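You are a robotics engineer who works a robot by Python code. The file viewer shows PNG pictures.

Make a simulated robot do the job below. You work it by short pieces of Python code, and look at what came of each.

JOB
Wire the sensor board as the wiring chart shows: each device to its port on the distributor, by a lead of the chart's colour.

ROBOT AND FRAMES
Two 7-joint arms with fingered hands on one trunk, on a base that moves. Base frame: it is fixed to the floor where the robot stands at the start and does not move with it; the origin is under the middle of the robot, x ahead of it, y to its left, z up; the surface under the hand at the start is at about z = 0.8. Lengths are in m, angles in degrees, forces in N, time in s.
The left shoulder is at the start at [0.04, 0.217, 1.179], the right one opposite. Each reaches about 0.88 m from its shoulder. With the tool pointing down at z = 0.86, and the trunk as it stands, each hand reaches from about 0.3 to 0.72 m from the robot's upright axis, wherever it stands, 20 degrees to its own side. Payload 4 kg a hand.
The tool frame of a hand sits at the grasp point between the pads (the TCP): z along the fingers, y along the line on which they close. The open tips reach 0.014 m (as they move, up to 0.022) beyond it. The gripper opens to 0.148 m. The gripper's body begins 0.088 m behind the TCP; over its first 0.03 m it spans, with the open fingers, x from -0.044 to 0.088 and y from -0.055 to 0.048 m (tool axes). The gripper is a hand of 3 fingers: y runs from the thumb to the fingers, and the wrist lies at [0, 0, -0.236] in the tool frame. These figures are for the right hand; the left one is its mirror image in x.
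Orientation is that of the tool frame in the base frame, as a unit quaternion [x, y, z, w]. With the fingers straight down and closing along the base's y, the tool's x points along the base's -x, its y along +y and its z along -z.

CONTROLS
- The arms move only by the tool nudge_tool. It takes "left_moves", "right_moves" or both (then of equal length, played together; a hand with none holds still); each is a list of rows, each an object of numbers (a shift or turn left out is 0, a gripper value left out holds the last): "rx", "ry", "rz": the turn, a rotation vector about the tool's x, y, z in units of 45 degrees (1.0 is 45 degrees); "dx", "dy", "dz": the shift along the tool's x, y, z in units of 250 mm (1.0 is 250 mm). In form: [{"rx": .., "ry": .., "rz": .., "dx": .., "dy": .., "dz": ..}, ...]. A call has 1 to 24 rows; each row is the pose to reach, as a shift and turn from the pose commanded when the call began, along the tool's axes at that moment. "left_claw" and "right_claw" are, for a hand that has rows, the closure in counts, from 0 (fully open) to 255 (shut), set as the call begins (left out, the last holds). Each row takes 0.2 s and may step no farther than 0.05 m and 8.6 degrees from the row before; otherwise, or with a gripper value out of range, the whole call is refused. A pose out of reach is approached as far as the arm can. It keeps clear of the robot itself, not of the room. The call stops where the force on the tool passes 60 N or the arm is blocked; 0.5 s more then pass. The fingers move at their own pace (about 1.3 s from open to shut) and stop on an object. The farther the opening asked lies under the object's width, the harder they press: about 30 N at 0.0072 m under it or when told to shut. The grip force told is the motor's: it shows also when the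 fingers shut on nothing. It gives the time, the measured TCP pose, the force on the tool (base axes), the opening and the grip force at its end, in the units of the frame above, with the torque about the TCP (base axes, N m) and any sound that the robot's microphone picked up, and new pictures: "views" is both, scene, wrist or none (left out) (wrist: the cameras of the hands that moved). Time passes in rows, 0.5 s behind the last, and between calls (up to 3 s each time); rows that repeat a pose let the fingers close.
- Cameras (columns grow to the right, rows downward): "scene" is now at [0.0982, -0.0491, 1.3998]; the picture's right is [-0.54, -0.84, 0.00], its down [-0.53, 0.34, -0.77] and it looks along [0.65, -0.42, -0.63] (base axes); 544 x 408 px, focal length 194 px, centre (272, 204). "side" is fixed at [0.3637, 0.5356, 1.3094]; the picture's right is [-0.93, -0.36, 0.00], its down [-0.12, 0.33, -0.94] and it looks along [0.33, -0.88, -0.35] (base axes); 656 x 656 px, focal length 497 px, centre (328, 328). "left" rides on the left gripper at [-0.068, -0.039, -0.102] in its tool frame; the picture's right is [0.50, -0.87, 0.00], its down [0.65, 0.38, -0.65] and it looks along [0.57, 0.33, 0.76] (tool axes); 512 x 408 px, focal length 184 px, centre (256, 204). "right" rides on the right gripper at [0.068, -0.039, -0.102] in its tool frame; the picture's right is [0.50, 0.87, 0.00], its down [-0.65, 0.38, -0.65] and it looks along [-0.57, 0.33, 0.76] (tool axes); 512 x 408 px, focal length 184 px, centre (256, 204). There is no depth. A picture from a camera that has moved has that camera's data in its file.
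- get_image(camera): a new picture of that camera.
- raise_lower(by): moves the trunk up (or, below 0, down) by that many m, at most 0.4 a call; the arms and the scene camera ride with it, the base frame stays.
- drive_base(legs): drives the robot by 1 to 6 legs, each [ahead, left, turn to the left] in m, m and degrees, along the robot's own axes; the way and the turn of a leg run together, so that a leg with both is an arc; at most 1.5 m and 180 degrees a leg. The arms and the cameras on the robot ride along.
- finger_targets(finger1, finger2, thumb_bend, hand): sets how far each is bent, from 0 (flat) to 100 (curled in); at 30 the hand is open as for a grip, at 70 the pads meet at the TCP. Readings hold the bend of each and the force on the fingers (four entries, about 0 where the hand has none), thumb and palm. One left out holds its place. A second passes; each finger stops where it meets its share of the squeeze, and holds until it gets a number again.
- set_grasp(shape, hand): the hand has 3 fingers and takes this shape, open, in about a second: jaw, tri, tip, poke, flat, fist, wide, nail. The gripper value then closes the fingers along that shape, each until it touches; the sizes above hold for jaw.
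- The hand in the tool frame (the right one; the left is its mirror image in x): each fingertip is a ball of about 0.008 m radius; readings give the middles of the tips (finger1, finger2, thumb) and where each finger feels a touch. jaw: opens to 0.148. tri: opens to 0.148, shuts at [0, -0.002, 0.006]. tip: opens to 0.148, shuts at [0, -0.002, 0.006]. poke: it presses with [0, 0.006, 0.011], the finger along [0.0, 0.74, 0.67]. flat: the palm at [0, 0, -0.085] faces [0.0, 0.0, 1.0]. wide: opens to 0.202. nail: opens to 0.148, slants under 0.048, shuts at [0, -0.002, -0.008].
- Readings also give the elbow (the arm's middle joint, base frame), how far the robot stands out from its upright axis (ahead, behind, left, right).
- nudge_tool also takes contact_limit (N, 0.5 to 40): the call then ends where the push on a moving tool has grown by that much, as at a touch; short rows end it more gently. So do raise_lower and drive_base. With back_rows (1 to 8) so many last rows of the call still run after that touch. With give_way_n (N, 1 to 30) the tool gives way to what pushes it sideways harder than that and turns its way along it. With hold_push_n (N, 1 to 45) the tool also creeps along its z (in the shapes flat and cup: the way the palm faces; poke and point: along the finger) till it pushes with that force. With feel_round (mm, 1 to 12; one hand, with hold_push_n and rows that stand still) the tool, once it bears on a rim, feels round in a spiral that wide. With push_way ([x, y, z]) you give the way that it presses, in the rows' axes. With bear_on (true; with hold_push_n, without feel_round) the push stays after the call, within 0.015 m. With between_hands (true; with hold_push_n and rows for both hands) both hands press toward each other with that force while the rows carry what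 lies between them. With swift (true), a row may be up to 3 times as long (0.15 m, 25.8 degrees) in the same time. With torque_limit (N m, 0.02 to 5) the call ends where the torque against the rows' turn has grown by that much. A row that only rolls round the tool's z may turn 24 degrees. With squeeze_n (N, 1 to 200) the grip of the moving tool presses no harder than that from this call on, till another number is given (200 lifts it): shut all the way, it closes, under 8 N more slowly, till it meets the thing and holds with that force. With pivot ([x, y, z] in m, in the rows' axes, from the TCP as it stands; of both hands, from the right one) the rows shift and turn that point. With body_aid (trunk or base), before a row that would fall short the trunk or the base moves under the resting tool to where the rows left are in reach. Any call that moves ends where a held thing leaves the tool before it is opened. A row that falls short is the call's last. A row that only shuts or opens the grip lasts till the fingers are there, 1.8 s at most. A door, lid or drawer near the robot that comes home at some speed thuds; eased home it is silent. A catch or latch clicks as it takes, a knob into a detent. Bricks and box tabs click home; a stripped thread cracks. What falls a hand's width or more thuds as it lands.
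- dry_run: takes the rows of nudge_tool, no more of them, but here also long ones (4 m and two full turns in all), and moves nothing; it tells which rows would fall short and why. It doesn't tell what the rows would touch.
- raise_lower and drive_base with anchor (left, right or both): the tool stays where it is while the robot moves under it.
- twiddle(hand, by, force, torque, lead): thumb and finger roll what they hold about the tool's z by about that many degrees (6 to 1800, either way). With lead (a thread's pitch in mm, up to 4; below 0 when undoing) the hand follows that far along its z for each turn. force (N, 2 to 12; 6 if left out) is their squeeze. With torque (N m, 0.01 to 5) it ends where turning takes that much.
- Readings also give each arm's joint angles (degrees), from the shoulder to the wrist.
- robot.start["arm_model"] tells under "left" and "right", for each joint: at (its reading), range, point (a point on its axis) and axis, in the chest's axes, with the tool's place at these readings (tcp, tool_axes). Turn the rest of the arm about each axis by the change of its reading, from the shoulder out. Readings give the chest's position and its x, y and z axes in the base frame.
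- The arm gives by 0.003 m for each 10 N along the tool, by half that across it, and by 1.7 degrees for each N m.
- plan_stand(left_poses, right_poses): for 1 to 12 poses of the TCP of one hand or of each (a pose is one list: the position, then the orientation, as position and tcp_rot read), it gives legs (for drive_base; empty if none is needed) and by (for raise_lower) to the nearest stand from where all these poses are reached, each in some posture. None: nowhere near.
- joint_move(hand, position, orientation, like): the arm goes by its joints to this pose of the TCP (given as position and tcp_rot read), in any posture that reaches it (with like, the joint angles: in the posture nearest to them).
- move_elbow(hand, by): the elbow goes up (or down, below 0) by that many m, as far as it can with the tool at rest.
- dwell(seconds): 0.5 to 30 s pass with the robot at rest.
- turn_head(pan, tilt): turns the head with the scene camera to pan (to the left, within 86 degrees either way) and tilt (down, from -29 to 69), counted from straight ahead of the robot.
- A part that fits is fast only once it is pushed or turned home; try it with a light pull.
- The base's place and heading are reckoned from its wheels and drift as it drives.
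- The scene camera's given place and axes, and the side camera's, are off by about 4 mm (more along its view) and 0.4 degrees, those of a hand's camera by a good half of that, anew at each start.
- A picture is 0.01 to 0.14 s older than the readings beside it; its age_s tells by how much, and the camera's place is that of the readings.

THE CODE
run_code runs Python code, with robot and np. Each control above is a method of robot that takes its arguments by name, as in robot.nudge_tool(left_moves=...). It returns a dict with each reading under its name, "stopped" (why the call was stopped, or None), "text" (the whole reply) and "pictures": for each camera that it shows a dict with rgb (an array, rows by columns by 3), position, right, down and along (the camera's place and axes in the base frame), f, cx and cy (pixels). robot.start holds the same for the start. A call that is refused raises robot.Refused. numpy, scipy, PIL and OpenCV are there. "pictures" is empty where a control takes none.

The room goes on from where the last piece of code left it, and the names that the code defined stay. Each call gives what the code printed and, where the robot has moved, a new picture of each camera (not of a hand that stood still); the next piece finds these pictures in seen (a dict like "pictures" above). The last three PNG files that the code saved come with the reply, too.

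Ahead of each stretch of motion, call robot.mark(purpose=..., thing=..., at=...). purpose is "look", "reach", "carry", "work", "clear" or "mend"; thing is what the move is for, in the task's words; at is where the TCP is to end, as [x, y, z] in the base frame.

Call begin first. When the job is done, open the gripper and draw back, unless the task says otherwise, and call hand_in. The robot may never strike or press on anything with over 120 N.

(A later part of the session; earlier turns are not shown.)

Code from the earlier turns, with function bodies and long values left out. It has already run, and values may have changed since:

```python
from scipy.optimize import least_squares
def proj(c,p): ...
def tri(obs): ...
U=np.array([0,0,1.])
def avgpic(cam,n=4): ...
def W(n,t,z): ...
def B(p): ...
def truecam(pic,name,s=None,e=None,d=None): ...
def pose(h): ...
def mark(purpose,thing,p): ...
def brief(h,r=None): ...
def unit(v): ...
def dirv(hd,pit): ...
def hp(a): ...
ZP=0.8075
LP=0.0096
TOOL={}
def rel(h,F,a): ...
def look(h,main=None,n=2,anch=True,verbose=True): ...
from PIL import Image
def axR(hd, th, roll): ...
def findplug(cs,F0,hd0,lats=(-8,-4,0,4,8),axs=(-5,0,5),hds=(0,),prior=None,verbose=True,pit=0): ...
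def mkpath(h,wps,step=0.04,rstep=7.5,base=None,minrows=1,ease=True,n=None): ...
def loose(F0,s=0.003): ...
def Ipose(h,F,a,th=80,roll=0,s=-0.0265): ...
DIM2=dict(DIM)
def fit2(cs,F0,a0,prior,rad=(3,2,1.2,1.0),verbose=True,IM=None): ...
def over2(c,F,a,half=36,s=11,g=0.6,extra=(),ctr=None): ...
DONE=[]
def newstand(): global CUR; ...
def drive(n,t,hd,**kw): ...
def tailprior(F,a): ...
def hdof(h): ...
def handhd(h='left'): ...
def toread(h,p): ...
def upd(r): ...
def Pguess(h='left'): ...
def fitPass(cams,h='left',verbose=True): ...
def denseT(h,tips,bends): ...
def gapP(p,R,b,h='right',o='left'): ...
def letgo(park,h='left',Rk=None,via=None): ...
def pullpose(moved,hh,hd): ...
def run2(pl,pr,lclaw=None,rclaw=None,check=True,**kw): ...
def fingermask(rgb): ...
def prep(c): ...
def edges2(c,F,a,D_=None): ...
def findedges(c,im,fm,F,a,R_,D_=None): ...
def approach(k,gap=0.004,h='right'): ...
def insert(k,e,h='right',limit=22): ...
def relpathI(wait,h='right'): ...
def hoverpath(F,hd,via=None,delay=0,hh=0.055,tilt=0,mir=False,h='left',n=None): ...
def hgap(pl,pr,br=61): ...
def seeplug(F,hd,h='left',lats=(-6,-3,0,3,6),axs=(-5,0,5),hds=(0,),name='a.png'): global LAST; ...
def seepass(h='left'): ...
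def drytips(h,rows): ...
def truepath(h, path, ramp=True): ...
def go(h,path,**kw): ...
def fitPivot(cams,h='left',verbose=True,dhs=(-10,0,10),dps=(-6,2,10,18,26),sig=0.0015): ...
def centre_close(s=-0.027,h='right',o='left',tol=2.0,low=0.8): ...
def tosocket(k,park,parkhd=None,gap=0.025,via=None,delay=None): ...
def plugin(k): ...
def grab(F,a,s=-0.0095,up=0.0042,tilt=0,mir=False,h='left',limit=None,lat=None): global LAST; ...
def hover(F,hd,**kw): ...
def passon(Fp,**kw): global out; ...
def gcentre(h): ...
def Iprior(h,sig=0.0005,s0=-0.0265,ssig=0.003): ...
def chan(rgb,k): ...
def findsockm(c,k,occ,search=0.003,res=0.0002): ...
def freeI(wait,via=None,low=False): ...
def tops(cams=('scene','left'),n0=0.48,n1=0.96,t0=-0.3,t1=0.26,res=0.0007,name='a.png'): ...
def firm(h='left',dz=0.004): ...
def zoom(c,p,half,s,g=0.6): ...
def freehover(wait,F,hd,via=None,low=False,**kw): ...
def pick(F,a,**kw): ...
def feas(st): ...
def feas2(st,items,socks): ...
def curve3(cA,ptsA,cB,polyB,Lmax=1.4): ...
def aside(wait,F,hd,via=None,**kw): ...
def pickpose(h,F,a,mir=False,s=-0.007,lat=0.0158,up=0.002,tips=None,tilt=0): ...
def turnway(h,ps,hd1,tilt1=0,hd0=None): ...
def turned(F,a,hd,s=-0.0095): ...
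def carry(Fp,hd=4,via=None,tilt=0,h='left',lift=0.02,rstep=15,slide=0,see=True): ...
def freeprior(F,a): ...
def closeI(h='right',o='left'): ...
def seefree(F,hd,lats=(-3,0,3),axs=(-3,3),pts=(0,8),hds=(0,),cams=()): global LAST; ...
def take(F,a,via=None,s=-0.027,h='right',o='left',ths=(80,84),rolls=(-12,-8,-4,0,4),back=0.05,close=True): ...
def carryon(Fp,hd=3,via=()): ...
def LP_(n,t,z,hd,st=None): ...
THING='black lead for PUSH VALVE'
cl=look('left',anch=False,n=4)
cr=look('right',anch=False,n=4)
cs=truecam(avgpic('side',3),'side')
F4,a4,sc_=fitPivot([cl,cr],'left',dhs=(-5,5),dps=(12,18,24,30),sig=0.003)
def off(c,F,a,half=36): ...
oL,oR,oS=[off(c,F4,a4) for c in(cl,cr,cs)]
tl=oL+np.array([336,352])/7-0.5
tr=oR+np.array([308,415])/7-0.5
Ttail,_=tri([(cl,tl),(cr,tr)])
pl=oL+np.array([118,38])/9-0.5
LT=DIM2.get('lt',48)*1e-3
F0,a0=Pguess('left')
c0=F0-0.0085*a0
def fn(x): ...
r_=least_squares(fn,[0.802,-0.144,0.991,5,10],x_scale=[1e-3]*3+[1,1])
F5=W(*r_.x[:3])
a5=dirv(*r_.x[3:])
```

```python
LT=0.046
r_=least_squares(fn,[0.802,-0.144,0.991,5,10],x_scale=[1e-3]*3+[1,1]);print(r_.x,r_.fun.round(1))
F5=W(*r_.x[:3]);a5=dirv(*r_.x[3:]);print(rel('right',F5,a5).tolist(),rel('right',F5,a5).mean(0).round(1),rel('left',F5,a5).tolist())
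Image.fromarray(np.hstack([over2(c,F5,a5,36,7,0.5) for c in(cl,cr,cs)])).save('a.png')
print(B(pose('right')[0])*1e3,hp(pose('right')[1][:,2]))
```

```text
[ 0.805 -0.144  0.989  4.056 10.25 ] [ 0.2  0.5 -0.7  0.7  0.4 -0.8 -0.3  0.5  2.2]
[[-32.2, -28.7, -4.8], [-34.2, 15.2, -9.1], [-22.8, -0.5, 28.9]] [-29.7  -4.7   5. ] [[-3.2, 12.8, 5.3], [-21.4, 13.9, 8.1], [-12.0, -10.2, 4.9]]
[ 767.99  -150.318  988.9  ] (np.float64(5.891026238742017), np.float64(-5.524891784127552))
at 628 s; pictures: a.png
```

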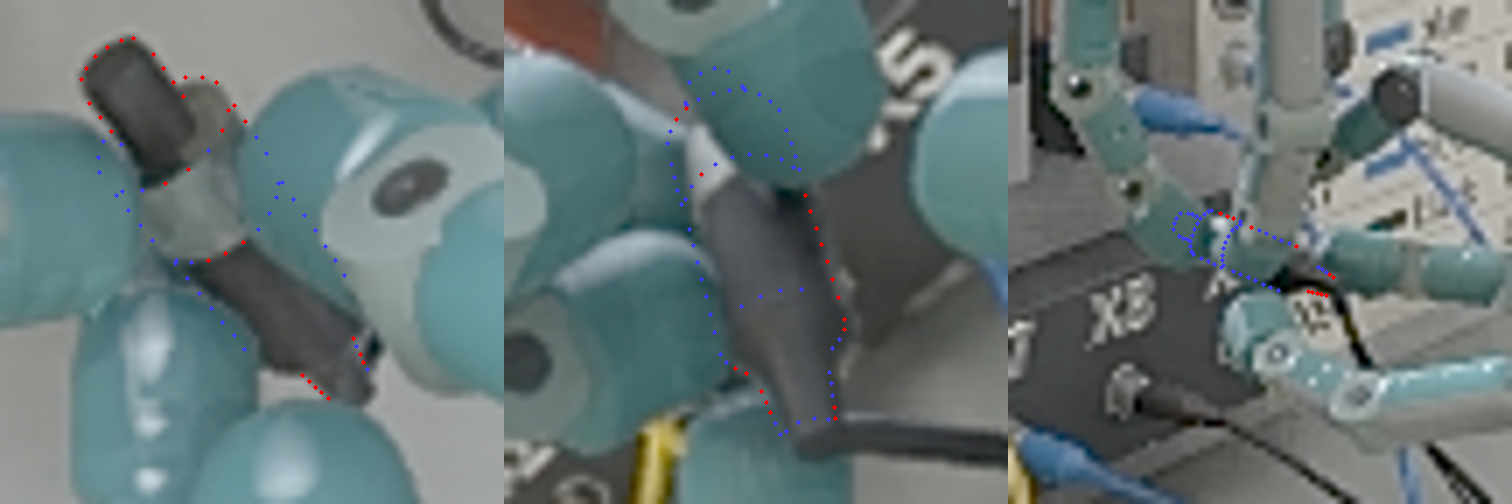

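```python
F6=F5-0.0012*a5
pR,RR=pose('right');l=unit(np.cross(U,a5));u_=np.cross(a5,l)
for dl,du,ds in[(4.5,-5,0),(3,-5,0),(3,-4,0),(4.5,-5,-1),(3,-5,-1),(2,-5,0)]:
    p=pR+1e-3*(dl*l+du*u_+ds*a5);print(dl,du,ds,[gapP(p,RR,b) for b in(61,64,67.5)])
for th in(80,84):
  for ro in(0,4,8,12):
    for s in(-0.027,-0.0285):
        p,R=Ipose('right',F6,dirv(4.5,10),th,ro,s);print(th,ro,s,(B(p-pR)*1e3).round(1),[gapP(p,R,b)[0] for b in(61,64,67.5)])
```

```text
4.5 -5 0 [(np.float64(-1.1), 39, 64), (np.float64(-2.5), 40, 64), (np.float64(-2.7), 41, 64)]
3 -5 0 [(np.float64(0.3), 39, 64), (np.float64(-1.1), 40, 64), (np.float64(-1.3), 41, 64)]
3 -4 0 [(np.float64(0.7), 39, 64), (np.float64(-0.8), 40, 64), (np.float64(-1.2), 41, 64)]
4.5 -5 -1 [(np.float64(-1.2), 39, 64), (np.float64(-2.5), 40, 64), (np.float64(-2.4), 41, 64)]
3 -5 -1 [(np.float64(0.1), 39, 64), (np.float64(-1.0), 40, 64), (np.float64(-1.0), 41, 64)]
2 -5 0 [(np.float64(1.2), 39, 64), (np.float64(-0.1), 40, 64), (np.float64(-0.3), 41, 64)]
80 0 -0.027 [ 3.1  4.  -4.8] [np.float64(3.3), np.float64(1.2), np.float64(-0.5)]
80 0 -0.0285 [ 1.6  3.9 -5.1] [np.float64(3.1), np.float64(1.2), np.float64(-0.1)]
80 4 -0.027 [ 3.1  4.  -4.8] [np.float64(1.8), np.float64(-0.1), np.float64(-1.3)]
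80 4 -0.0285 [ 1.6  3.9 -5.1] [np.float64(1.5), np.float64(-0.1), np.float64(-1.0)]
80 8 -0.027 [ 3.1  4.  -4.8] [np.float64(0.2), np.float64(-1.4), np.float64(-2.2)]
80 8 -0.0285 [ 1.6  3.9 -5.1] [np.float64(-0.1), np.float64(-1.4), np.float64(-1.8)]
80 12 -0.027 [ 3.1  4.  -4.8] [np.float64(-2.0), np.float64(-2.8), np.float64(-3.0)]
80 12 -0.0285 [ 1.6  3.9 -5.1] [np.float64(-1.7), np.float64(-2.7), np.float64(-2.6)]
84 0 -0.027 [ 3.1  4.  -5.2] [np.float64(3.2), np.float64(1.2), np.float64(-0.2)]
84 0 -0.0285 [ 1.6  3.9 -5.5] [np.float64(3.1), np.float64(1.4), np.float64(0.1)]
84 4 -0.027 [ 3.1  4.  -5.2] [np.float64(1.6), np.float64(-0.1), np.float64(-1.1)]
84 4 -0.0285 [ 1.6  3.9 -5.5] [np.float64(1.5), np.float64(0.1), np.float64(-0.7)]
84 8 -0.027 [ 3.1  4.  -5.2] [np.float64(0.0), np.float64(-1.4), np.float64(-2.0)]
84 8 -0.0285 [ 1.6  3.9 -5.5] [np.float64(-0.1), np.float64(-1.2), np.float64(-1.5)]
84 12 -0.027 [ 3.1  4.  -5.2] [np.float64(-1.6), np.float64(-2.7), np.float64(-2.8)]
84 12 -0.0285 [ 1.6  3.9 -5.5] [np.float64(-1.7), np.float64(-2.5), np.float64(-2.3)]
at 628 s; pictures: none, as the robot has not moved
```

```python
p,R=Ipose('right',F6,dirv(4.5,10),80,1,-0.0282);p=p-0.0005*U
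mark('reach',THING,p);r=go('right',mkpath('right',[(p,R)],step=0.005,rstep=5,ease=False))
cl=look('left',anch=False,n=1);cr=look('right',anch=False,n=1);TOOL['left']=pose('left')
F7,a7,sc_=fit2([cl,cr],F6,a5,loose(F6,0.0015),rad=(2,1.2,1.0)) if False else (F6,a5,0)
print(rel('right',F6,a5).mean(0).round(1))
Image.fromarray(np.hstack([over2(c,F6,a5,36,7,0.5) for c in(cl,cr)])).save('a.png');brief('left')
```

```text
cmd corr [-1.2 -0.9  0.2]
t 629.1 stop: None | right B [ 0.771 -0.147  0.982] F [-0.2  0.4 -0.6] Tq [ 0.04  0.   -0.01] w 0.0331 gf 0.1 bend [61.0, 61.0, 61.0] ff [0.1, 0.0, 0.1, 0.1, 0.0, 0.0]
   tips [[0.0224, 0.0133, 0.0056], [-0.0217, 0.0117, 0.0063], [-0.0005, -0.0253, 0.0063]] q [69.8, -1.2, -103.6, 104.1, 23.7, -127.4, -38.6]
[-27.9  -0.4  -0.8]
t 629.1 stop: None | left B [ 0.792 -0.137  1.   ] F [-0.  -0.6  0.2] Tq [-0.01  0.02  0.01] w 0.0099 gf 6.4 bend [68.0, 67.0, 67.0] ff [3.6, 2.7, 0.1, 0.1, 6.0, 0.1]
   tips [[-0.0082, 0.0054, 0.0062], [0.0109, 0.0054, 0.007], [0.0003, -0.0158, 0.0079]] q [106.9, 22.5, -106.2, 77.6, -104.2, 100.9, -62.5]
at 629 s; pictures: scene, right, side, a.png
```

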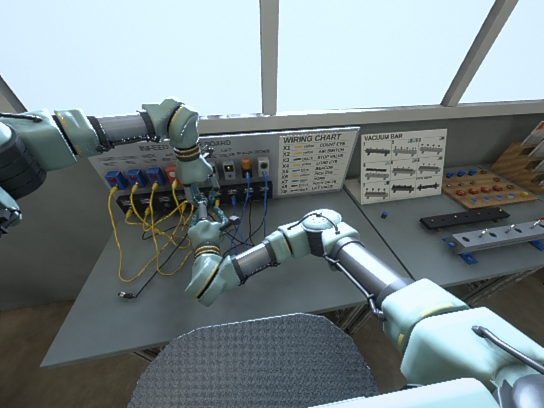

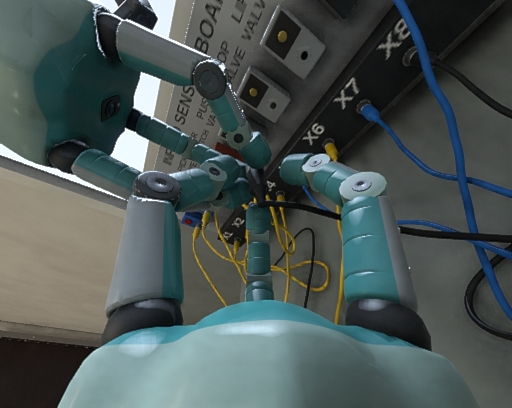

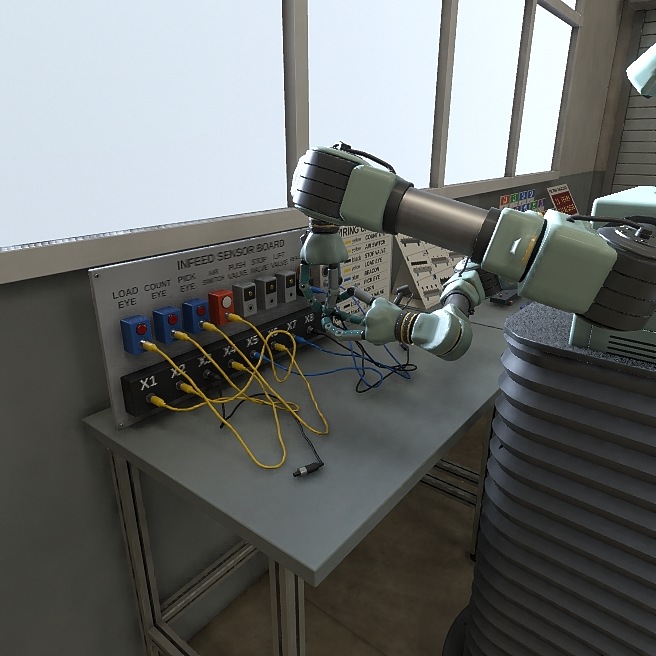

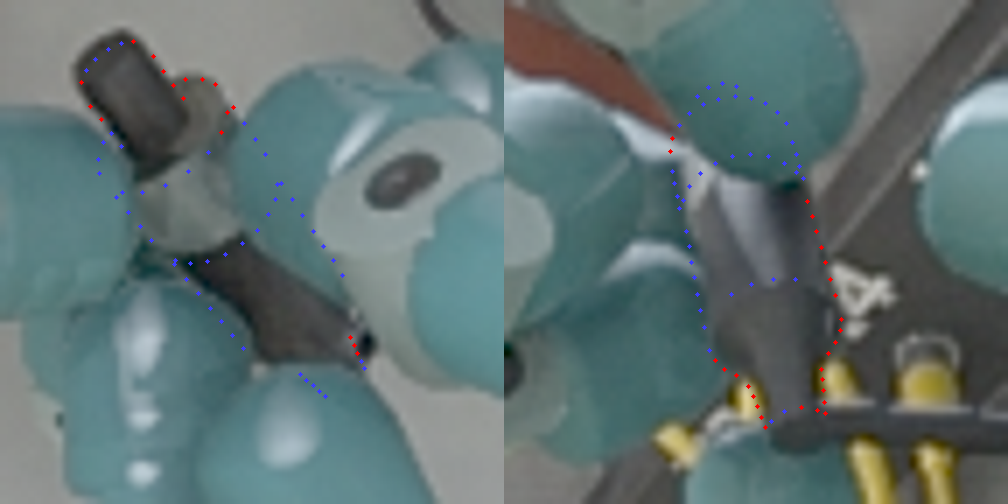

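```python
print(closeI())
cr=look('right',anch=False,n=2);cl=look('left',anch=False,n=2)
Image.fromarray(np.hstack([zoom(c,F6-0.02*a5,45,7,0.5) for c in(cl,cr)])).save('a.png')
```

```text
t 630.6 stop: None | right B [ 0.77  -0.147  0.983] F [0.9 0.6 1.4] Tq [-0.   -0.03 -0.01] w 0.0089 gf 17.3 bend [68.0, 67.0, 68.0] ff [13.1, 14.6, 0.0, 0.0, 15.6, 0.0]
   tips [[0.011, 0.0064, 0.0048], [-0.0118, 0.007, 0.006], [0.0003, -0.0121, 0.0063]] q [69.8, -1.2, -103.5, 104.0, 23.6, -127.4, -38.5]
[[0.0072, 0.0034, 0.0059], [-0.0071, 0.0049, 0.0058], [0.0, -0.0068, 0.0068]]
t 630.6 stop: None | left B [ 0.792 -0.137  0.999] F [ 0.1 -0.3 -1.6] Tq [0.   0.   0.01] w 0.0099 gf 6.3 bend [68.0, 67.0, 67.0] ff [3.6, 2.8, 0.1, 0.0, 6.0, 0.0]
   tips [[-0.0082, 0.0054, 0.0062], [0.0109, 0.0054, 0.007], [0.0003, -0.0158, 0.0079]] q [106.9, 22.5, -106.2, 77.6, -104.2, 100.9, -62.4]
tip radii [12.7 13.7 12.1]
True
at 631 s; pictures: scene, right, side, a.png
```

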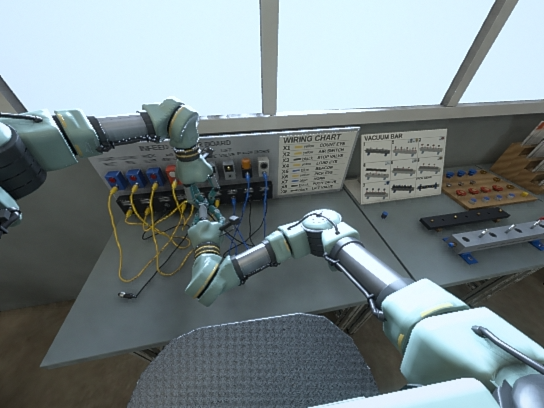

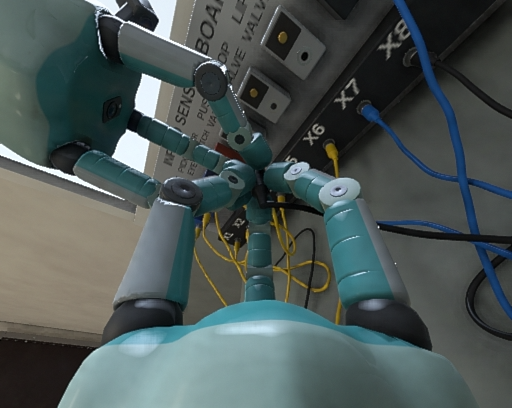

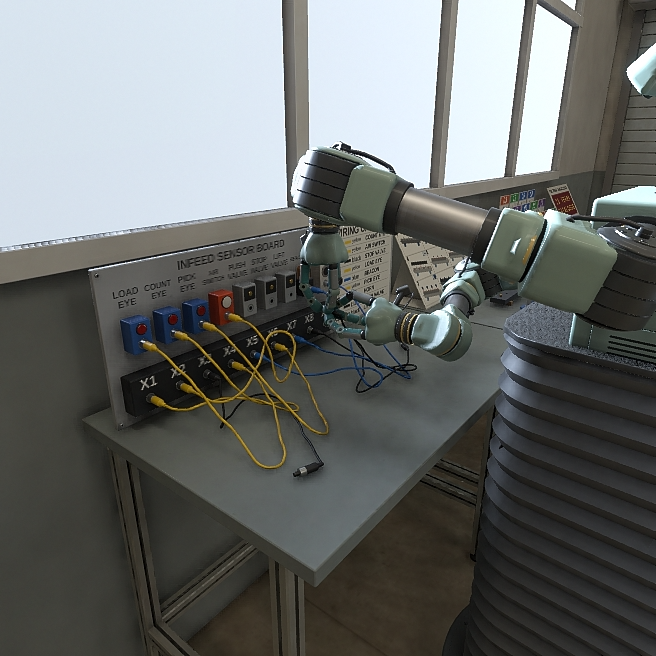

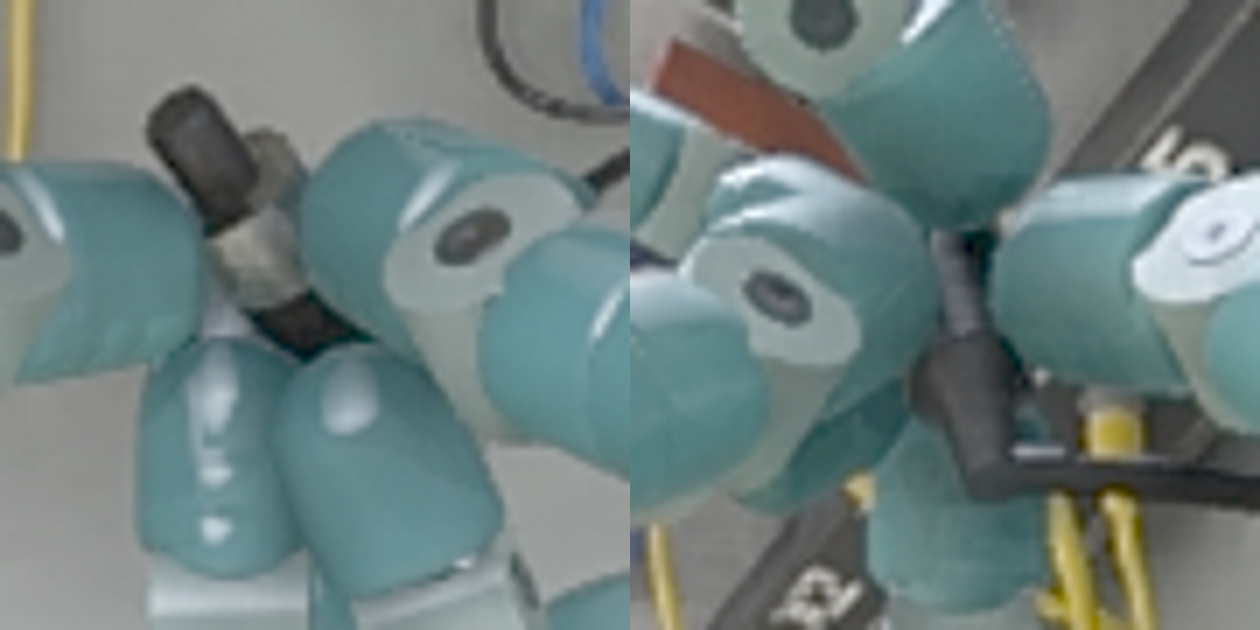

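```python
e=tosocket('PUSH',W(0.71,0.04,1.13),parkhd=35);print(e)
```

```text
t 634.2 stop: None | left B [ 0.802 -0.131  1.03 ] F [-0.1 -0.4  0.3] Tq [ 0.   -0.01  0.  ] w 0.0236 gf 0.0 bend [69.0, 69.0, 57.0] ff [0.0, 0.1, 0.1, 0.0, 0.0, 0.0]
   tips [[-0.0077, 0.0057, 0.0064], [0.0095, 0.0053, 0.0063], [0.0006, -0.0333, 0.0063]] q [109.8, 21.9, -106.9, 73.7, -102.7, 104.1, -67.6]
fit F [ 804.5 -144.2  986.2] hd 4.2 pit 5.1 score 26.6/72 sd [0.7 0.2 0.4] [0.6 0.6] prior [ 0.6  0.5 -0.5]
  in tool: F [-0.5 -1.6 33.5] a [ 0.008 -0.09   0.996] tip [-0.4 -2.5 43.1]
cmd corr [-0.2  0.4 -1.5]
delay 2 gap 37 {'dist': 76.3, 'dev': 48.2, 'plate': 88.2, 'table': 128.6}
t 636.6 stop: None | left B [0.709 0.039 1.13 ] F [-0.4  0.3 -0.6] Tq [-0.02 -0.01 -0.01] w 0.0228 gf 0.0 bend [69.0, 69.0, 57.0] ff [0.1, 0.0, 0.1, 0.0, 0.1, 0.0]
   tips [[-0.0077, 0.0057, 0.0064], [0.0095, 0.0053, 0.0063], [-0.0001, -0.032, 0.0064]] q [128.4, 47.2, -111.6, 93.2, -104.5, 118.5, -49.8]
t 636.6 stop: None | right B [ 0.889 -0.091  0.973] F [0.  0.  0.4] Tq [-0.03  0.01 -0.02] w 0.0096 gf 17.6 bend [68.0, 67.0, 68.0] ff [16.7, 17.8, 0.1, 0.1, 18.0, 0.1]
   tips [[0.011, 0.0064, 0.0048], [-0.0116, 0.0062, 0.0064], [0.0001, -0.0121, 0.0062]] q [77.4, -15.4, -107.4, 65.5, 25.2, -95.5, -45.1]
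fit F [924.2 -91.2 970.6] hd 0.8 pit -2.6 score 21.3/72 sd [0.7 0.3 0.4] [0.8 0.6] prior [-0.2 -0.8 -0.1]
  in tool: F [-0.2 -0.8 32.5] a [-0.009 -0.044  0.999] tip [-0.3 -1.2 42.1]
anchor PUSH(0.95 0.0 1.2) STOP(0.99 0.6 1.0) shift [-0.7 -0.3 -0.9]
tip-socket [-25.8  -2.3  -1. ] hd,pit [ 0.8 -2.6]
[-25.835  -2.3    -1.006]
at 637 s; pictures: scene, right, left, side, c.png, b.png
```

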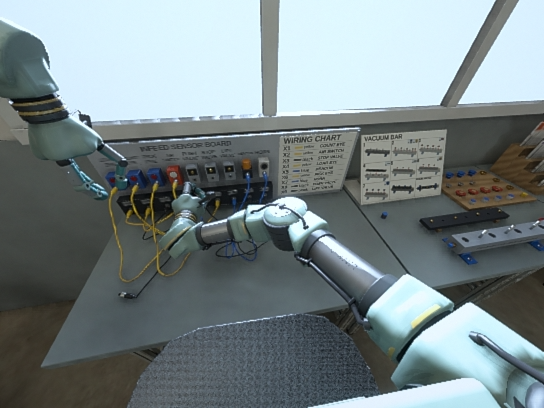

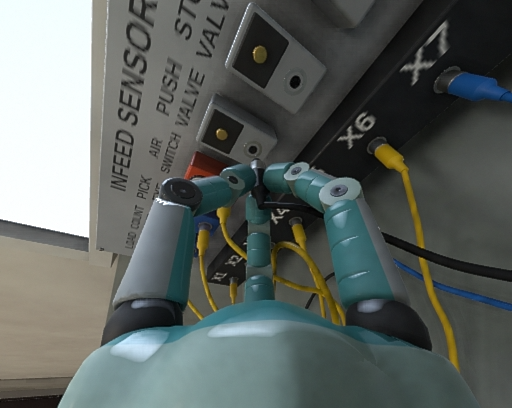

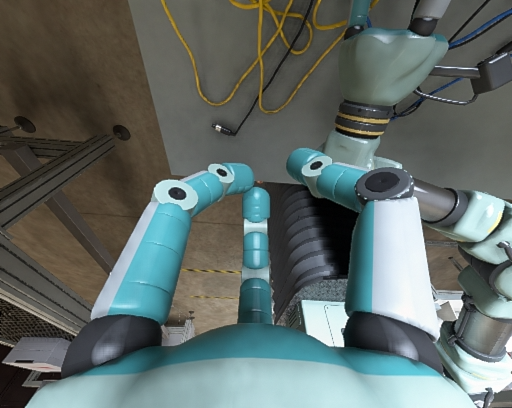

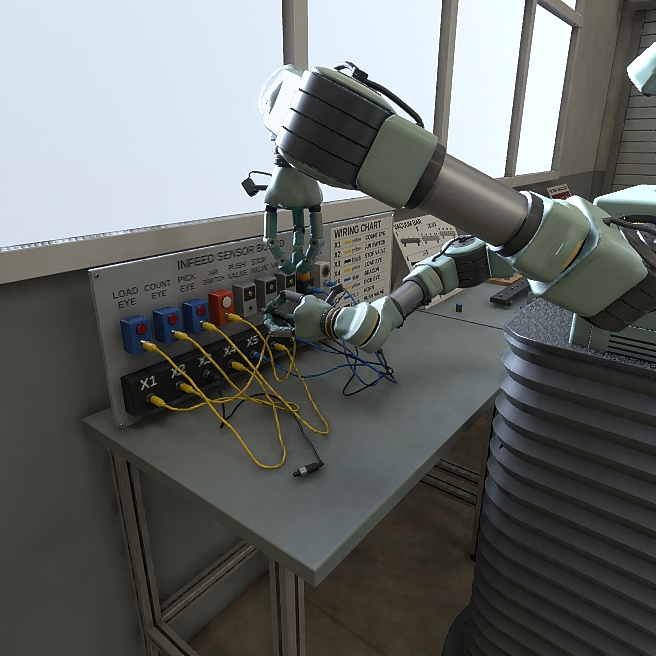

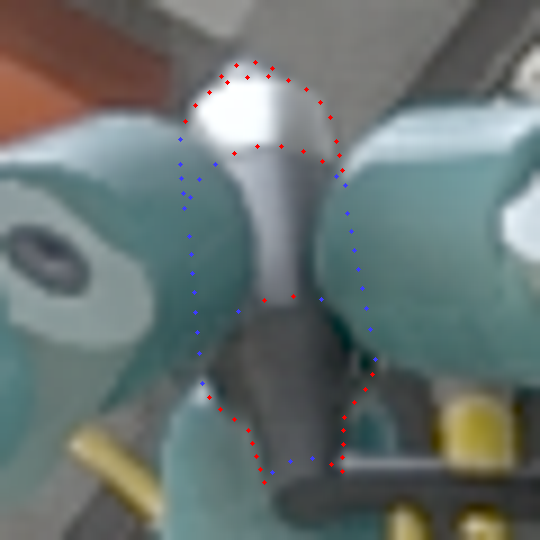

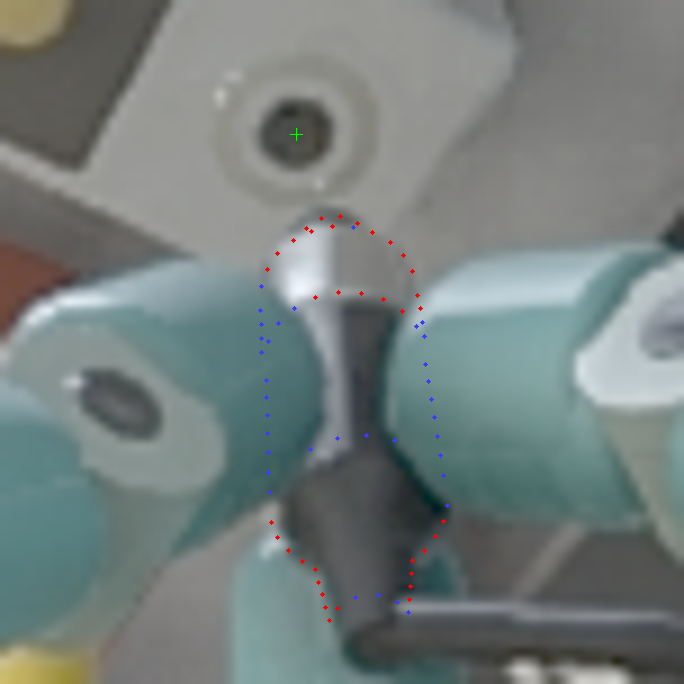

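```python
print(plugin('PUSH'),DONE)
```

```text
t 638.2 stop: None | right B [ 0.912 -0.087  0.97 ] F [ 0.1 -0.8 -0.5] Tq [-0.01 -0.03  0.03] w 0.0088 gf 17.7 bend [68.0, 67.0, 68.0] ff [16.5, 17.7, 0.0, 0.0, 17.6, 0.0]
   tips [[0.011, 0.0064, 0.0048], [-0.0116, 0.0062, 0.0064], [0.0001, -0.0121, 0.0062]] q [76.7, -18.8, -110.1, 55.4, 21.2, -89.1, -44.7]
anchor PUSH(0.88 1.0 -0.6) STOP(0.97 0.8 -0.6) shift [ 0.4 -0.8  0.5]
tip-socket [-4.5  1.3 -0.4] hd,pit [0.2 0. ]
t 640.8 stop: stopped in row 9 (right hand): the force on the tool changed by as much as was asked; the commanded pose now lies on the row's line, as far along as the tool got | right B [ 0.927 -0.086  0.971] F [-1.8 -0.8  1.2] Tq [-0.01 -0.01 -0.04] w 0.0101 gf 24.7 bend [69.0, 67.0, 68.0] ff [25.9, 26.0, 0.0, 0.1, 26.3, 0.0]
   tips [[0.011, 0.0059, 0.0037], [-0.0107, 0.0076, 0.0059], [-0.001, -0.0113, 0.005]] q [76.7, -20.6, -111.1, 49.4, 19.9, -83.5, -46.2]
['heard: snap']
anchor STOP(0.97 0.6 -0.2) shift [ 0.  -0.5  0.2]
tip-socket [11.1  2.1  0.1] hd,pit [0.1 0.1]
True ['X1', 'X3', 'X4', 'COUNT', 'X2', 'AIR', 'LOAD', 'X5', 'X7', 'X9', 'HORN', 'X8', 'BEACON', 'PICK', 'X6', 'PUSH']
at 641 s; pictures: scene, right, side, a.png, b.png
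```

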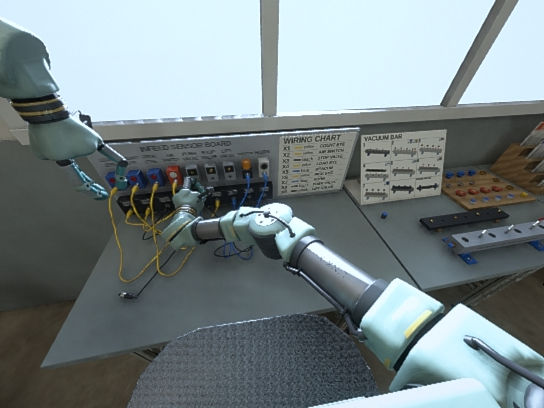

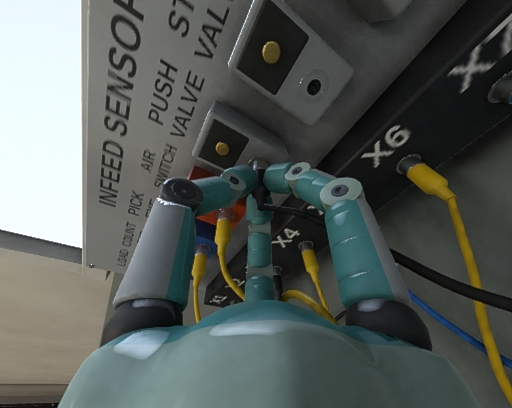

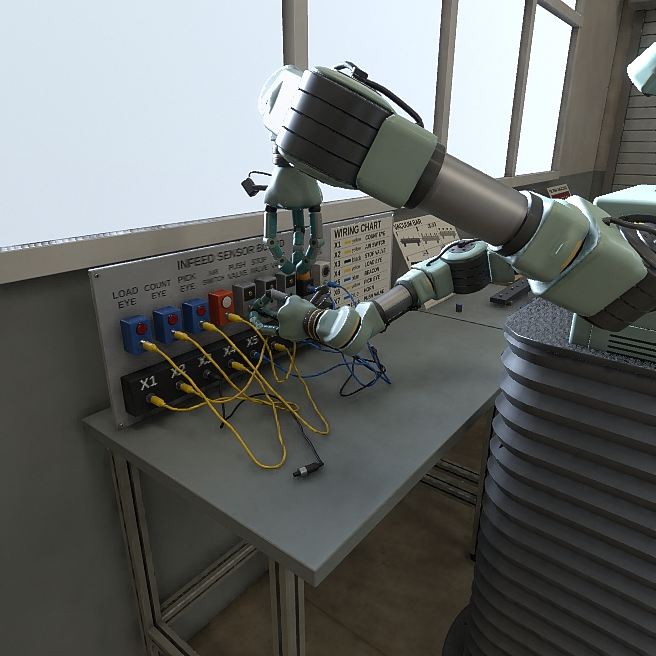

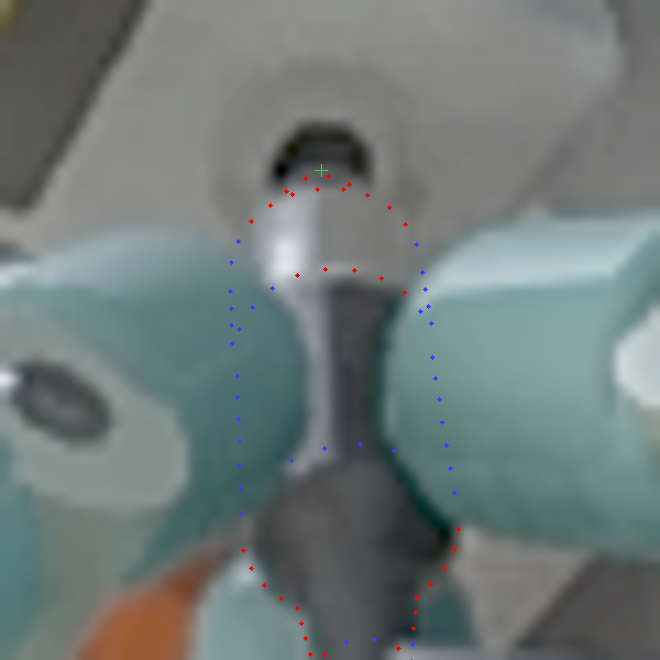

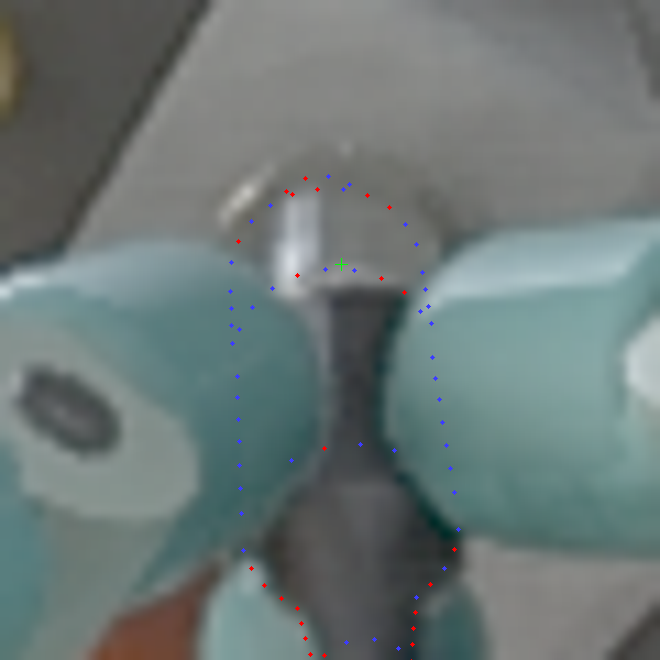

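```python
cs=truecam(avgpic('side',3),'side');cl=look('left',anch=False,n=3)
o=findplug([cs,cl],W(0.641,0.122,ZP),76,hds=(-8,0,8));print(B(o[0]),hp(o[1]))
Fk,ak=o[0],o[1]
Image.fromarray(np.hstack([over2(c,Fk,ak,30,9,0.6) for c in(cs,cl)])).save('a.png')
tops(('side','left'),0.55,0.98,-0.3,0.26,0.0006,'b.png')
```

```text
fit F [0.637 0.121 0.81 ] hd 71.0 pit -0.5 k 0.95 score 79.7/102 sd [0.3 0.3 0.3] [0.7 0.7] prior [ 2.9 -0.4  0.4]
[0.637 0.121 0.81 ] (np.float64(71.04440775244643), np.float64(-0.4744708341455715))
at 641 s; pictures: a.png, b.png
```

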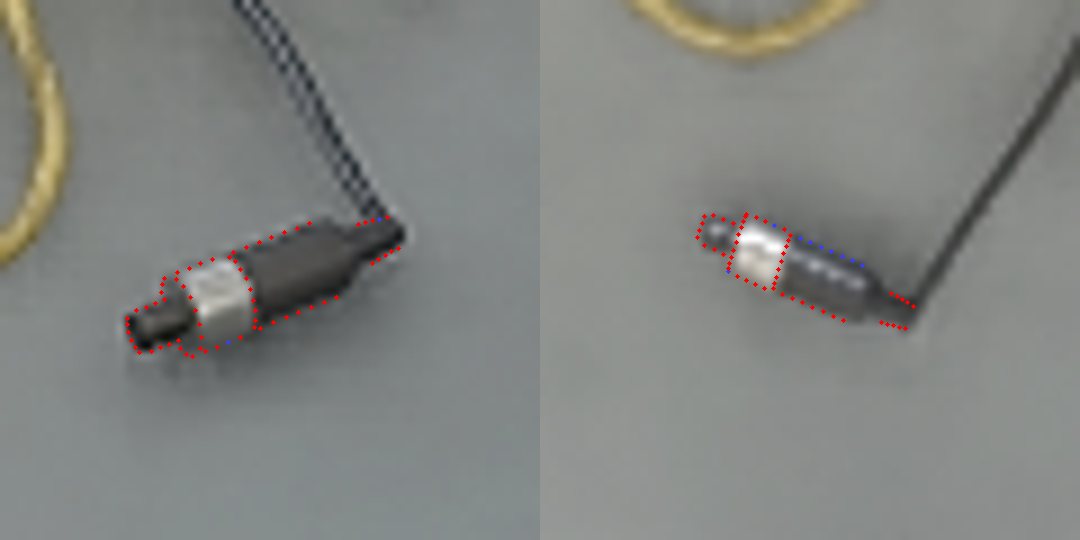

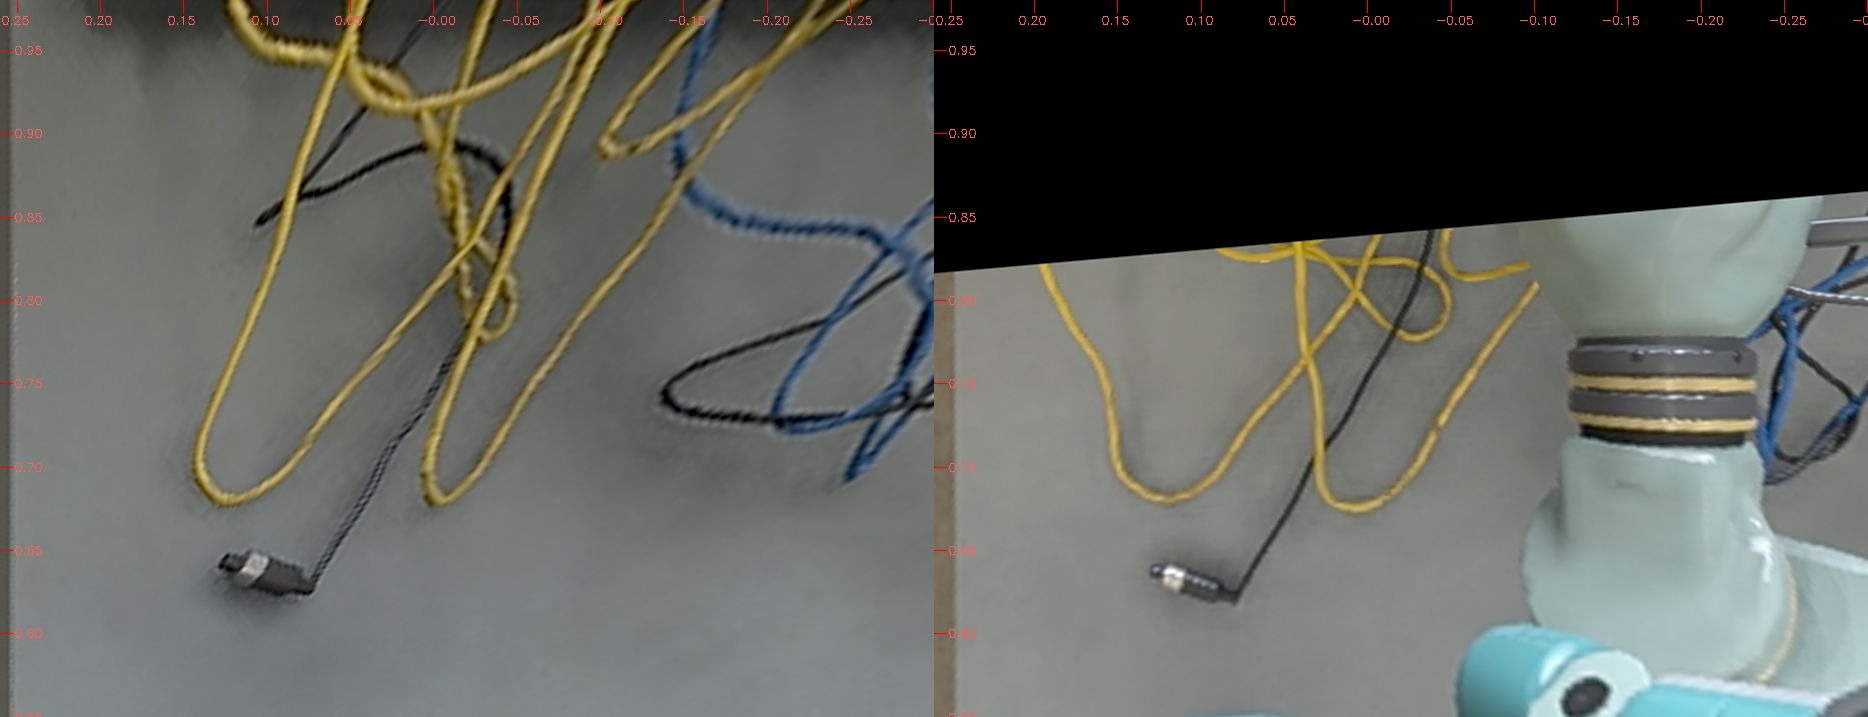

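```python
Fk[2]=ZP;THING='black lead for STOP VALVE'
r=freehover((W(0.775,-0.33,1.05),axR(4,80,0)),Fk,71,via=[(W(0.80,-0.17,1.03),axR(4,80,0))],hh=0.045)
F1,a1=seeplug(Fk,71,hds=(-4,0,4));print(B(F1),hp(a1))
```

```text
cmd corr [-0.3 -0.   1.1]
delay 0 8 14 {'dist': 262.2, 'dev': 224.0, 'plate': 223.9, 'table': 55.8}
t 644.1 stop: None | left B [0.623 0.117 0.86 ] F [0.2 0.3 0.4] Tq [ 0.02 -0.    0.02] w 0.0228 gf 0.0 bend [69.0, 69.0, 57.0] ff [0.1, 0.1, 0.0, 0.1, 0.0, 0.0]
   tips [[-0.0077, 0.0057, 0.0064], [0.0095, 0.0053, 0.0063], [-0.0001, -0.032, 0.0064]] q [99.4, 70.5, -114.8, 117.6, -120.7, 88.3, 4.8]
t 644.1 stop: None | right B [ 0.774 -0.331  1.051] F [ 0.3 -0.2  0.1] Tq [ 0.    0.   -0.03] w 0.0328 gf 0.1 bend [61.0, 61.0, 61.0] ff [0.0, 0.0, 0.0, 0.1, 0.0, 0.0]
   tips [[0.0206, 0.0115, 0.0049], [-0.0212, 0.0122, 0.006], [0.0001, -0.0246, 0.007]] q [79.7, 29.5, -93.7, 132.1, 37.0, -117.9, -48.5]
[]
fit F [636.  118.9 807.3] hd 71.6 pit 0.5 score 47.6/68 sd [0.3 0.2 0.7] [0.4 0.9] prior [-0.3  0.4]
[0.636 0.119 0.807] (np.float64(71.57354349561447), np.float64(0.4673977281543668))
at 644 s; pictures: scene, right, left, side, a.png
```

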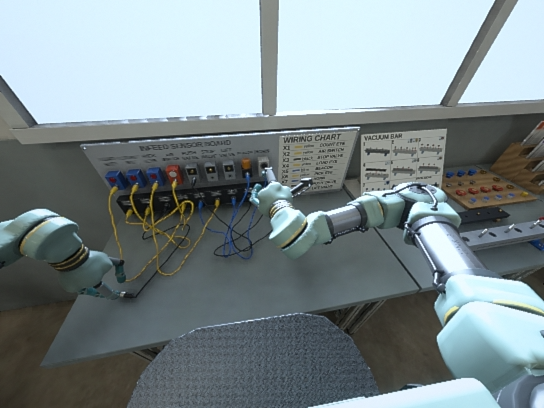

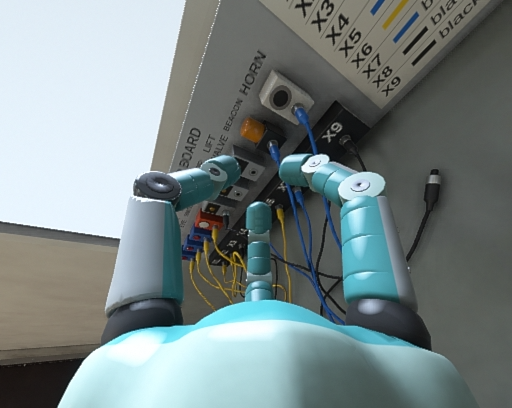

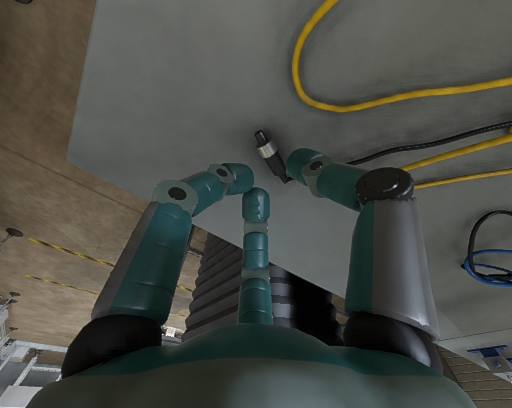

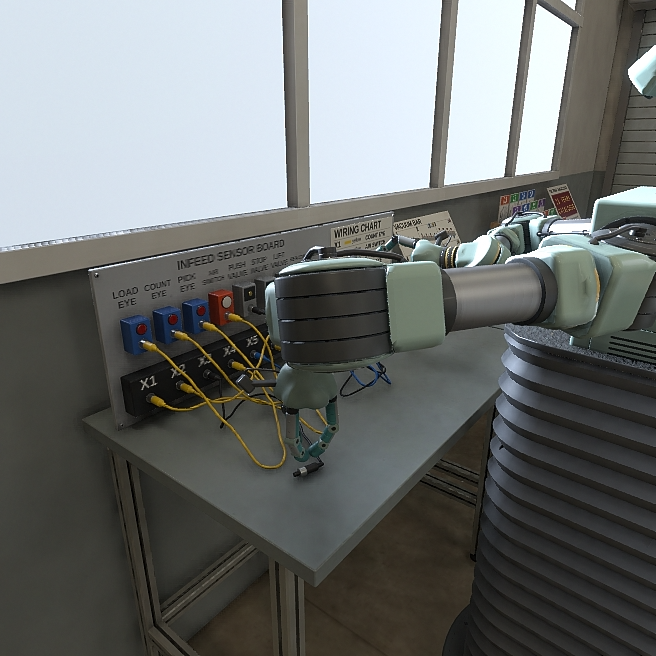

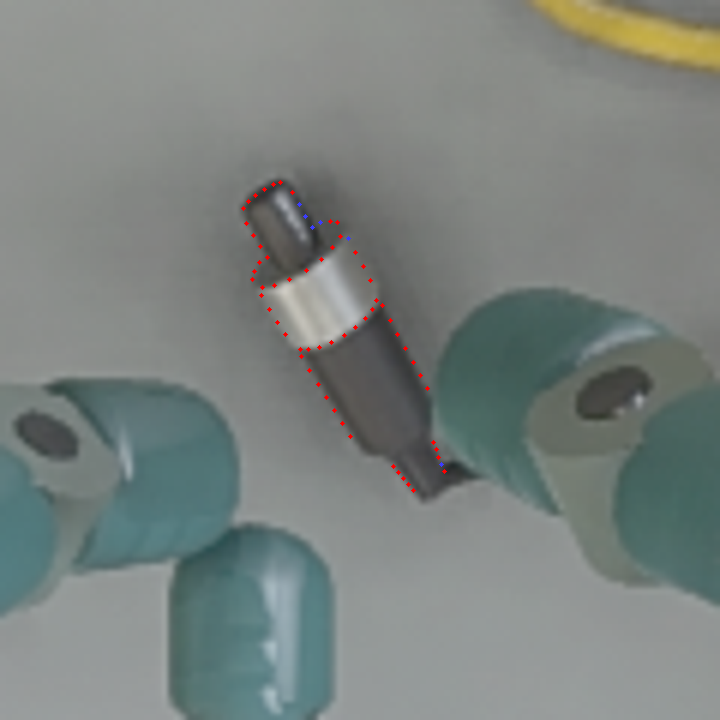

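```python
ok=pick(F1,a1,up=0.0035)
```

```text
cmd corr [-0.1 -0.5 -0.9]
t 645.6 stop: None | left B [0.622 0.114 0.817] F [ 0.7  1.  -0.5] Tq [ 0.02  0.01 -0.03] w 0.0228 gf 0.0 bend [69.0, 69.0, 57.0] ff [0.0, 0.0, 0.0, 0.0, 0.1, 0.0]
   tips [[-0.0077, 0.0057, 0.0064], [0.0095, 0.0053, 0.0063], [-0.0001, -0.032, 0.0064]] q [92.7, 68.6, -115.3, 116.0, -123.4, 82.2, 9.5]
t 647.0 stop: None | left B [0.623 0.114 0.818] F [ 0.5 -0.7  2.5] Tq [-0.01 -0.03 -0.02] w 0.0132 gf 5.7 bend [69.0, 68.0, 66.0] ff [2.5, 2.4, 0.0, 0.0, 6.0, 0.1]
   tips [[-0.0084, 0.0073, 0.0061], [0.0094, 0.0067, 0.0061], [0.0006, -0.0201, 0.0076]] q [92.8, 68.8, -115.2, 116.0, -123.4, 82.0, 9.5]
[[-0.0079, 0.0008, 0.0084], [0.0085, 0.0012, 0.0084], [0.0, -0.0141, 0.009]]
pick True
at 647 s; pictures: scene, left, side, b.png
```

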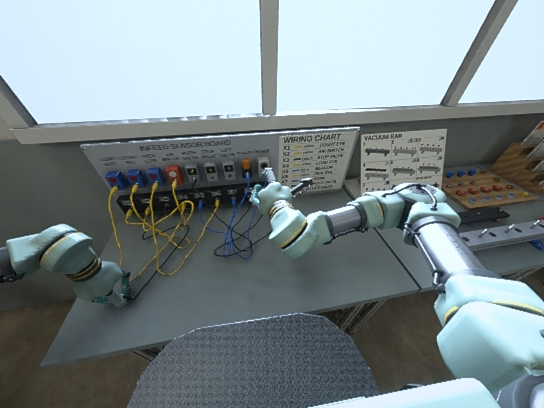

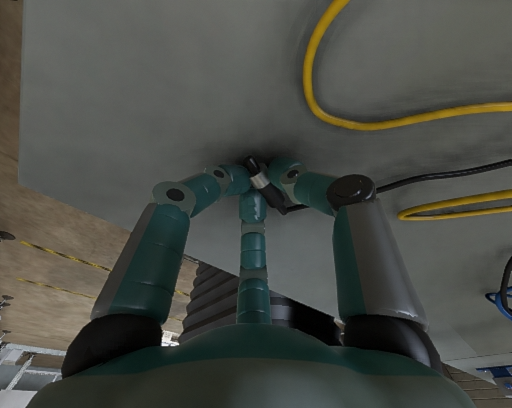

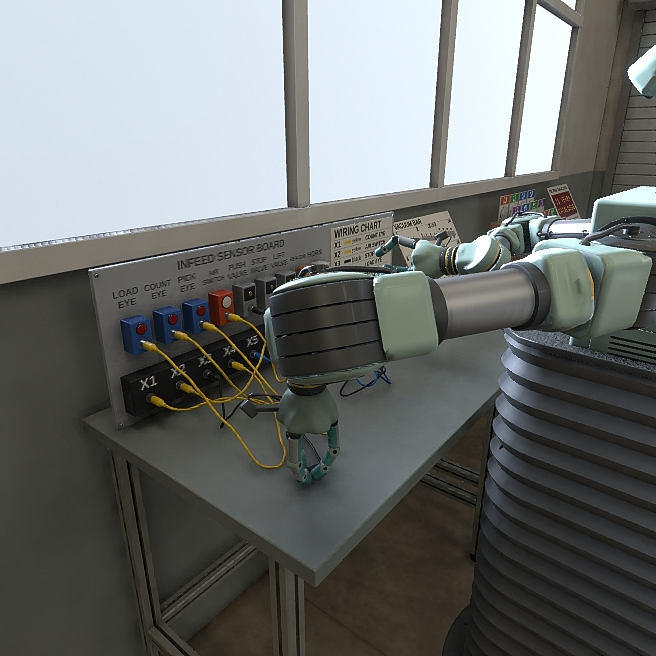

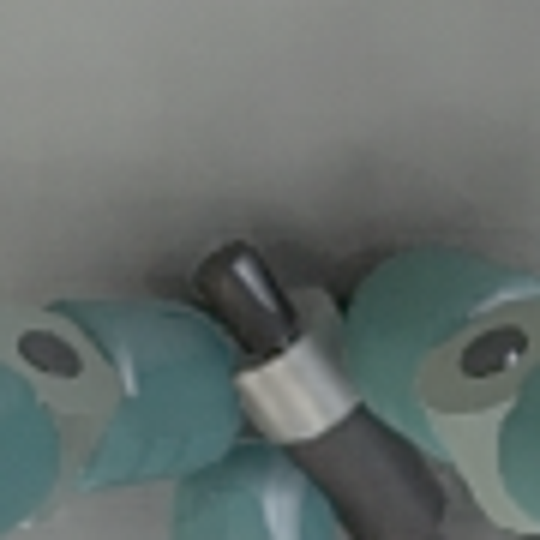

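```python
out=carry(W(0.795,-0.05,0.985),hd=4,lift=0.02,via=[W(0.655,0.075,0.885),W(0.725,0.01,0.96)])
```

```text
rows 12 hand gap 173 {'dist': 169.4, 'dev': 101.4, 'plate': 113.4, 'table': 14.8}
cmd corr [-0.2 -2.8  0.2]
t 650.4 stop: None | left B [ 0.786 -0.047  0.994] F [-0.3 -0.3  0.4] Tq [ 0.04  0.   -0.02] w 0.0121 gf 6.6 bend [68.0, 68.0, 66.0] ff [3.6, 3.5, 0.0, 0.0, 7.0, 0.0]
   tips [[-0.0079, 0.0063, 0.0064], [0.0079, 0.0078, 0.007], [0.0002, -0.0196, 0.0077]] q [109.2, 33.8, -111.4, 83.6, -103.0, 97.7, -67.6]
[[-0.0079, 0.0013, 0.0083], [0.0075, 0.0007, 0.0078], [0.0003, -0.0141, 0.0091]] []
fit F [796.7 -53.7 983.9] hd 3.9 pit 1.5 score 31.5/68 sd [0.5 0.4 1. ] [0.4 1.2] prior [-0.2 -0.6  0.5 -0.8]
[[-1.9, 12.5, 2.9], [-17.7, 14.0, 2.6], [-10.0, -13.4, 1.9]]
at 650 s; pictures: scene, left, side, c.png
```

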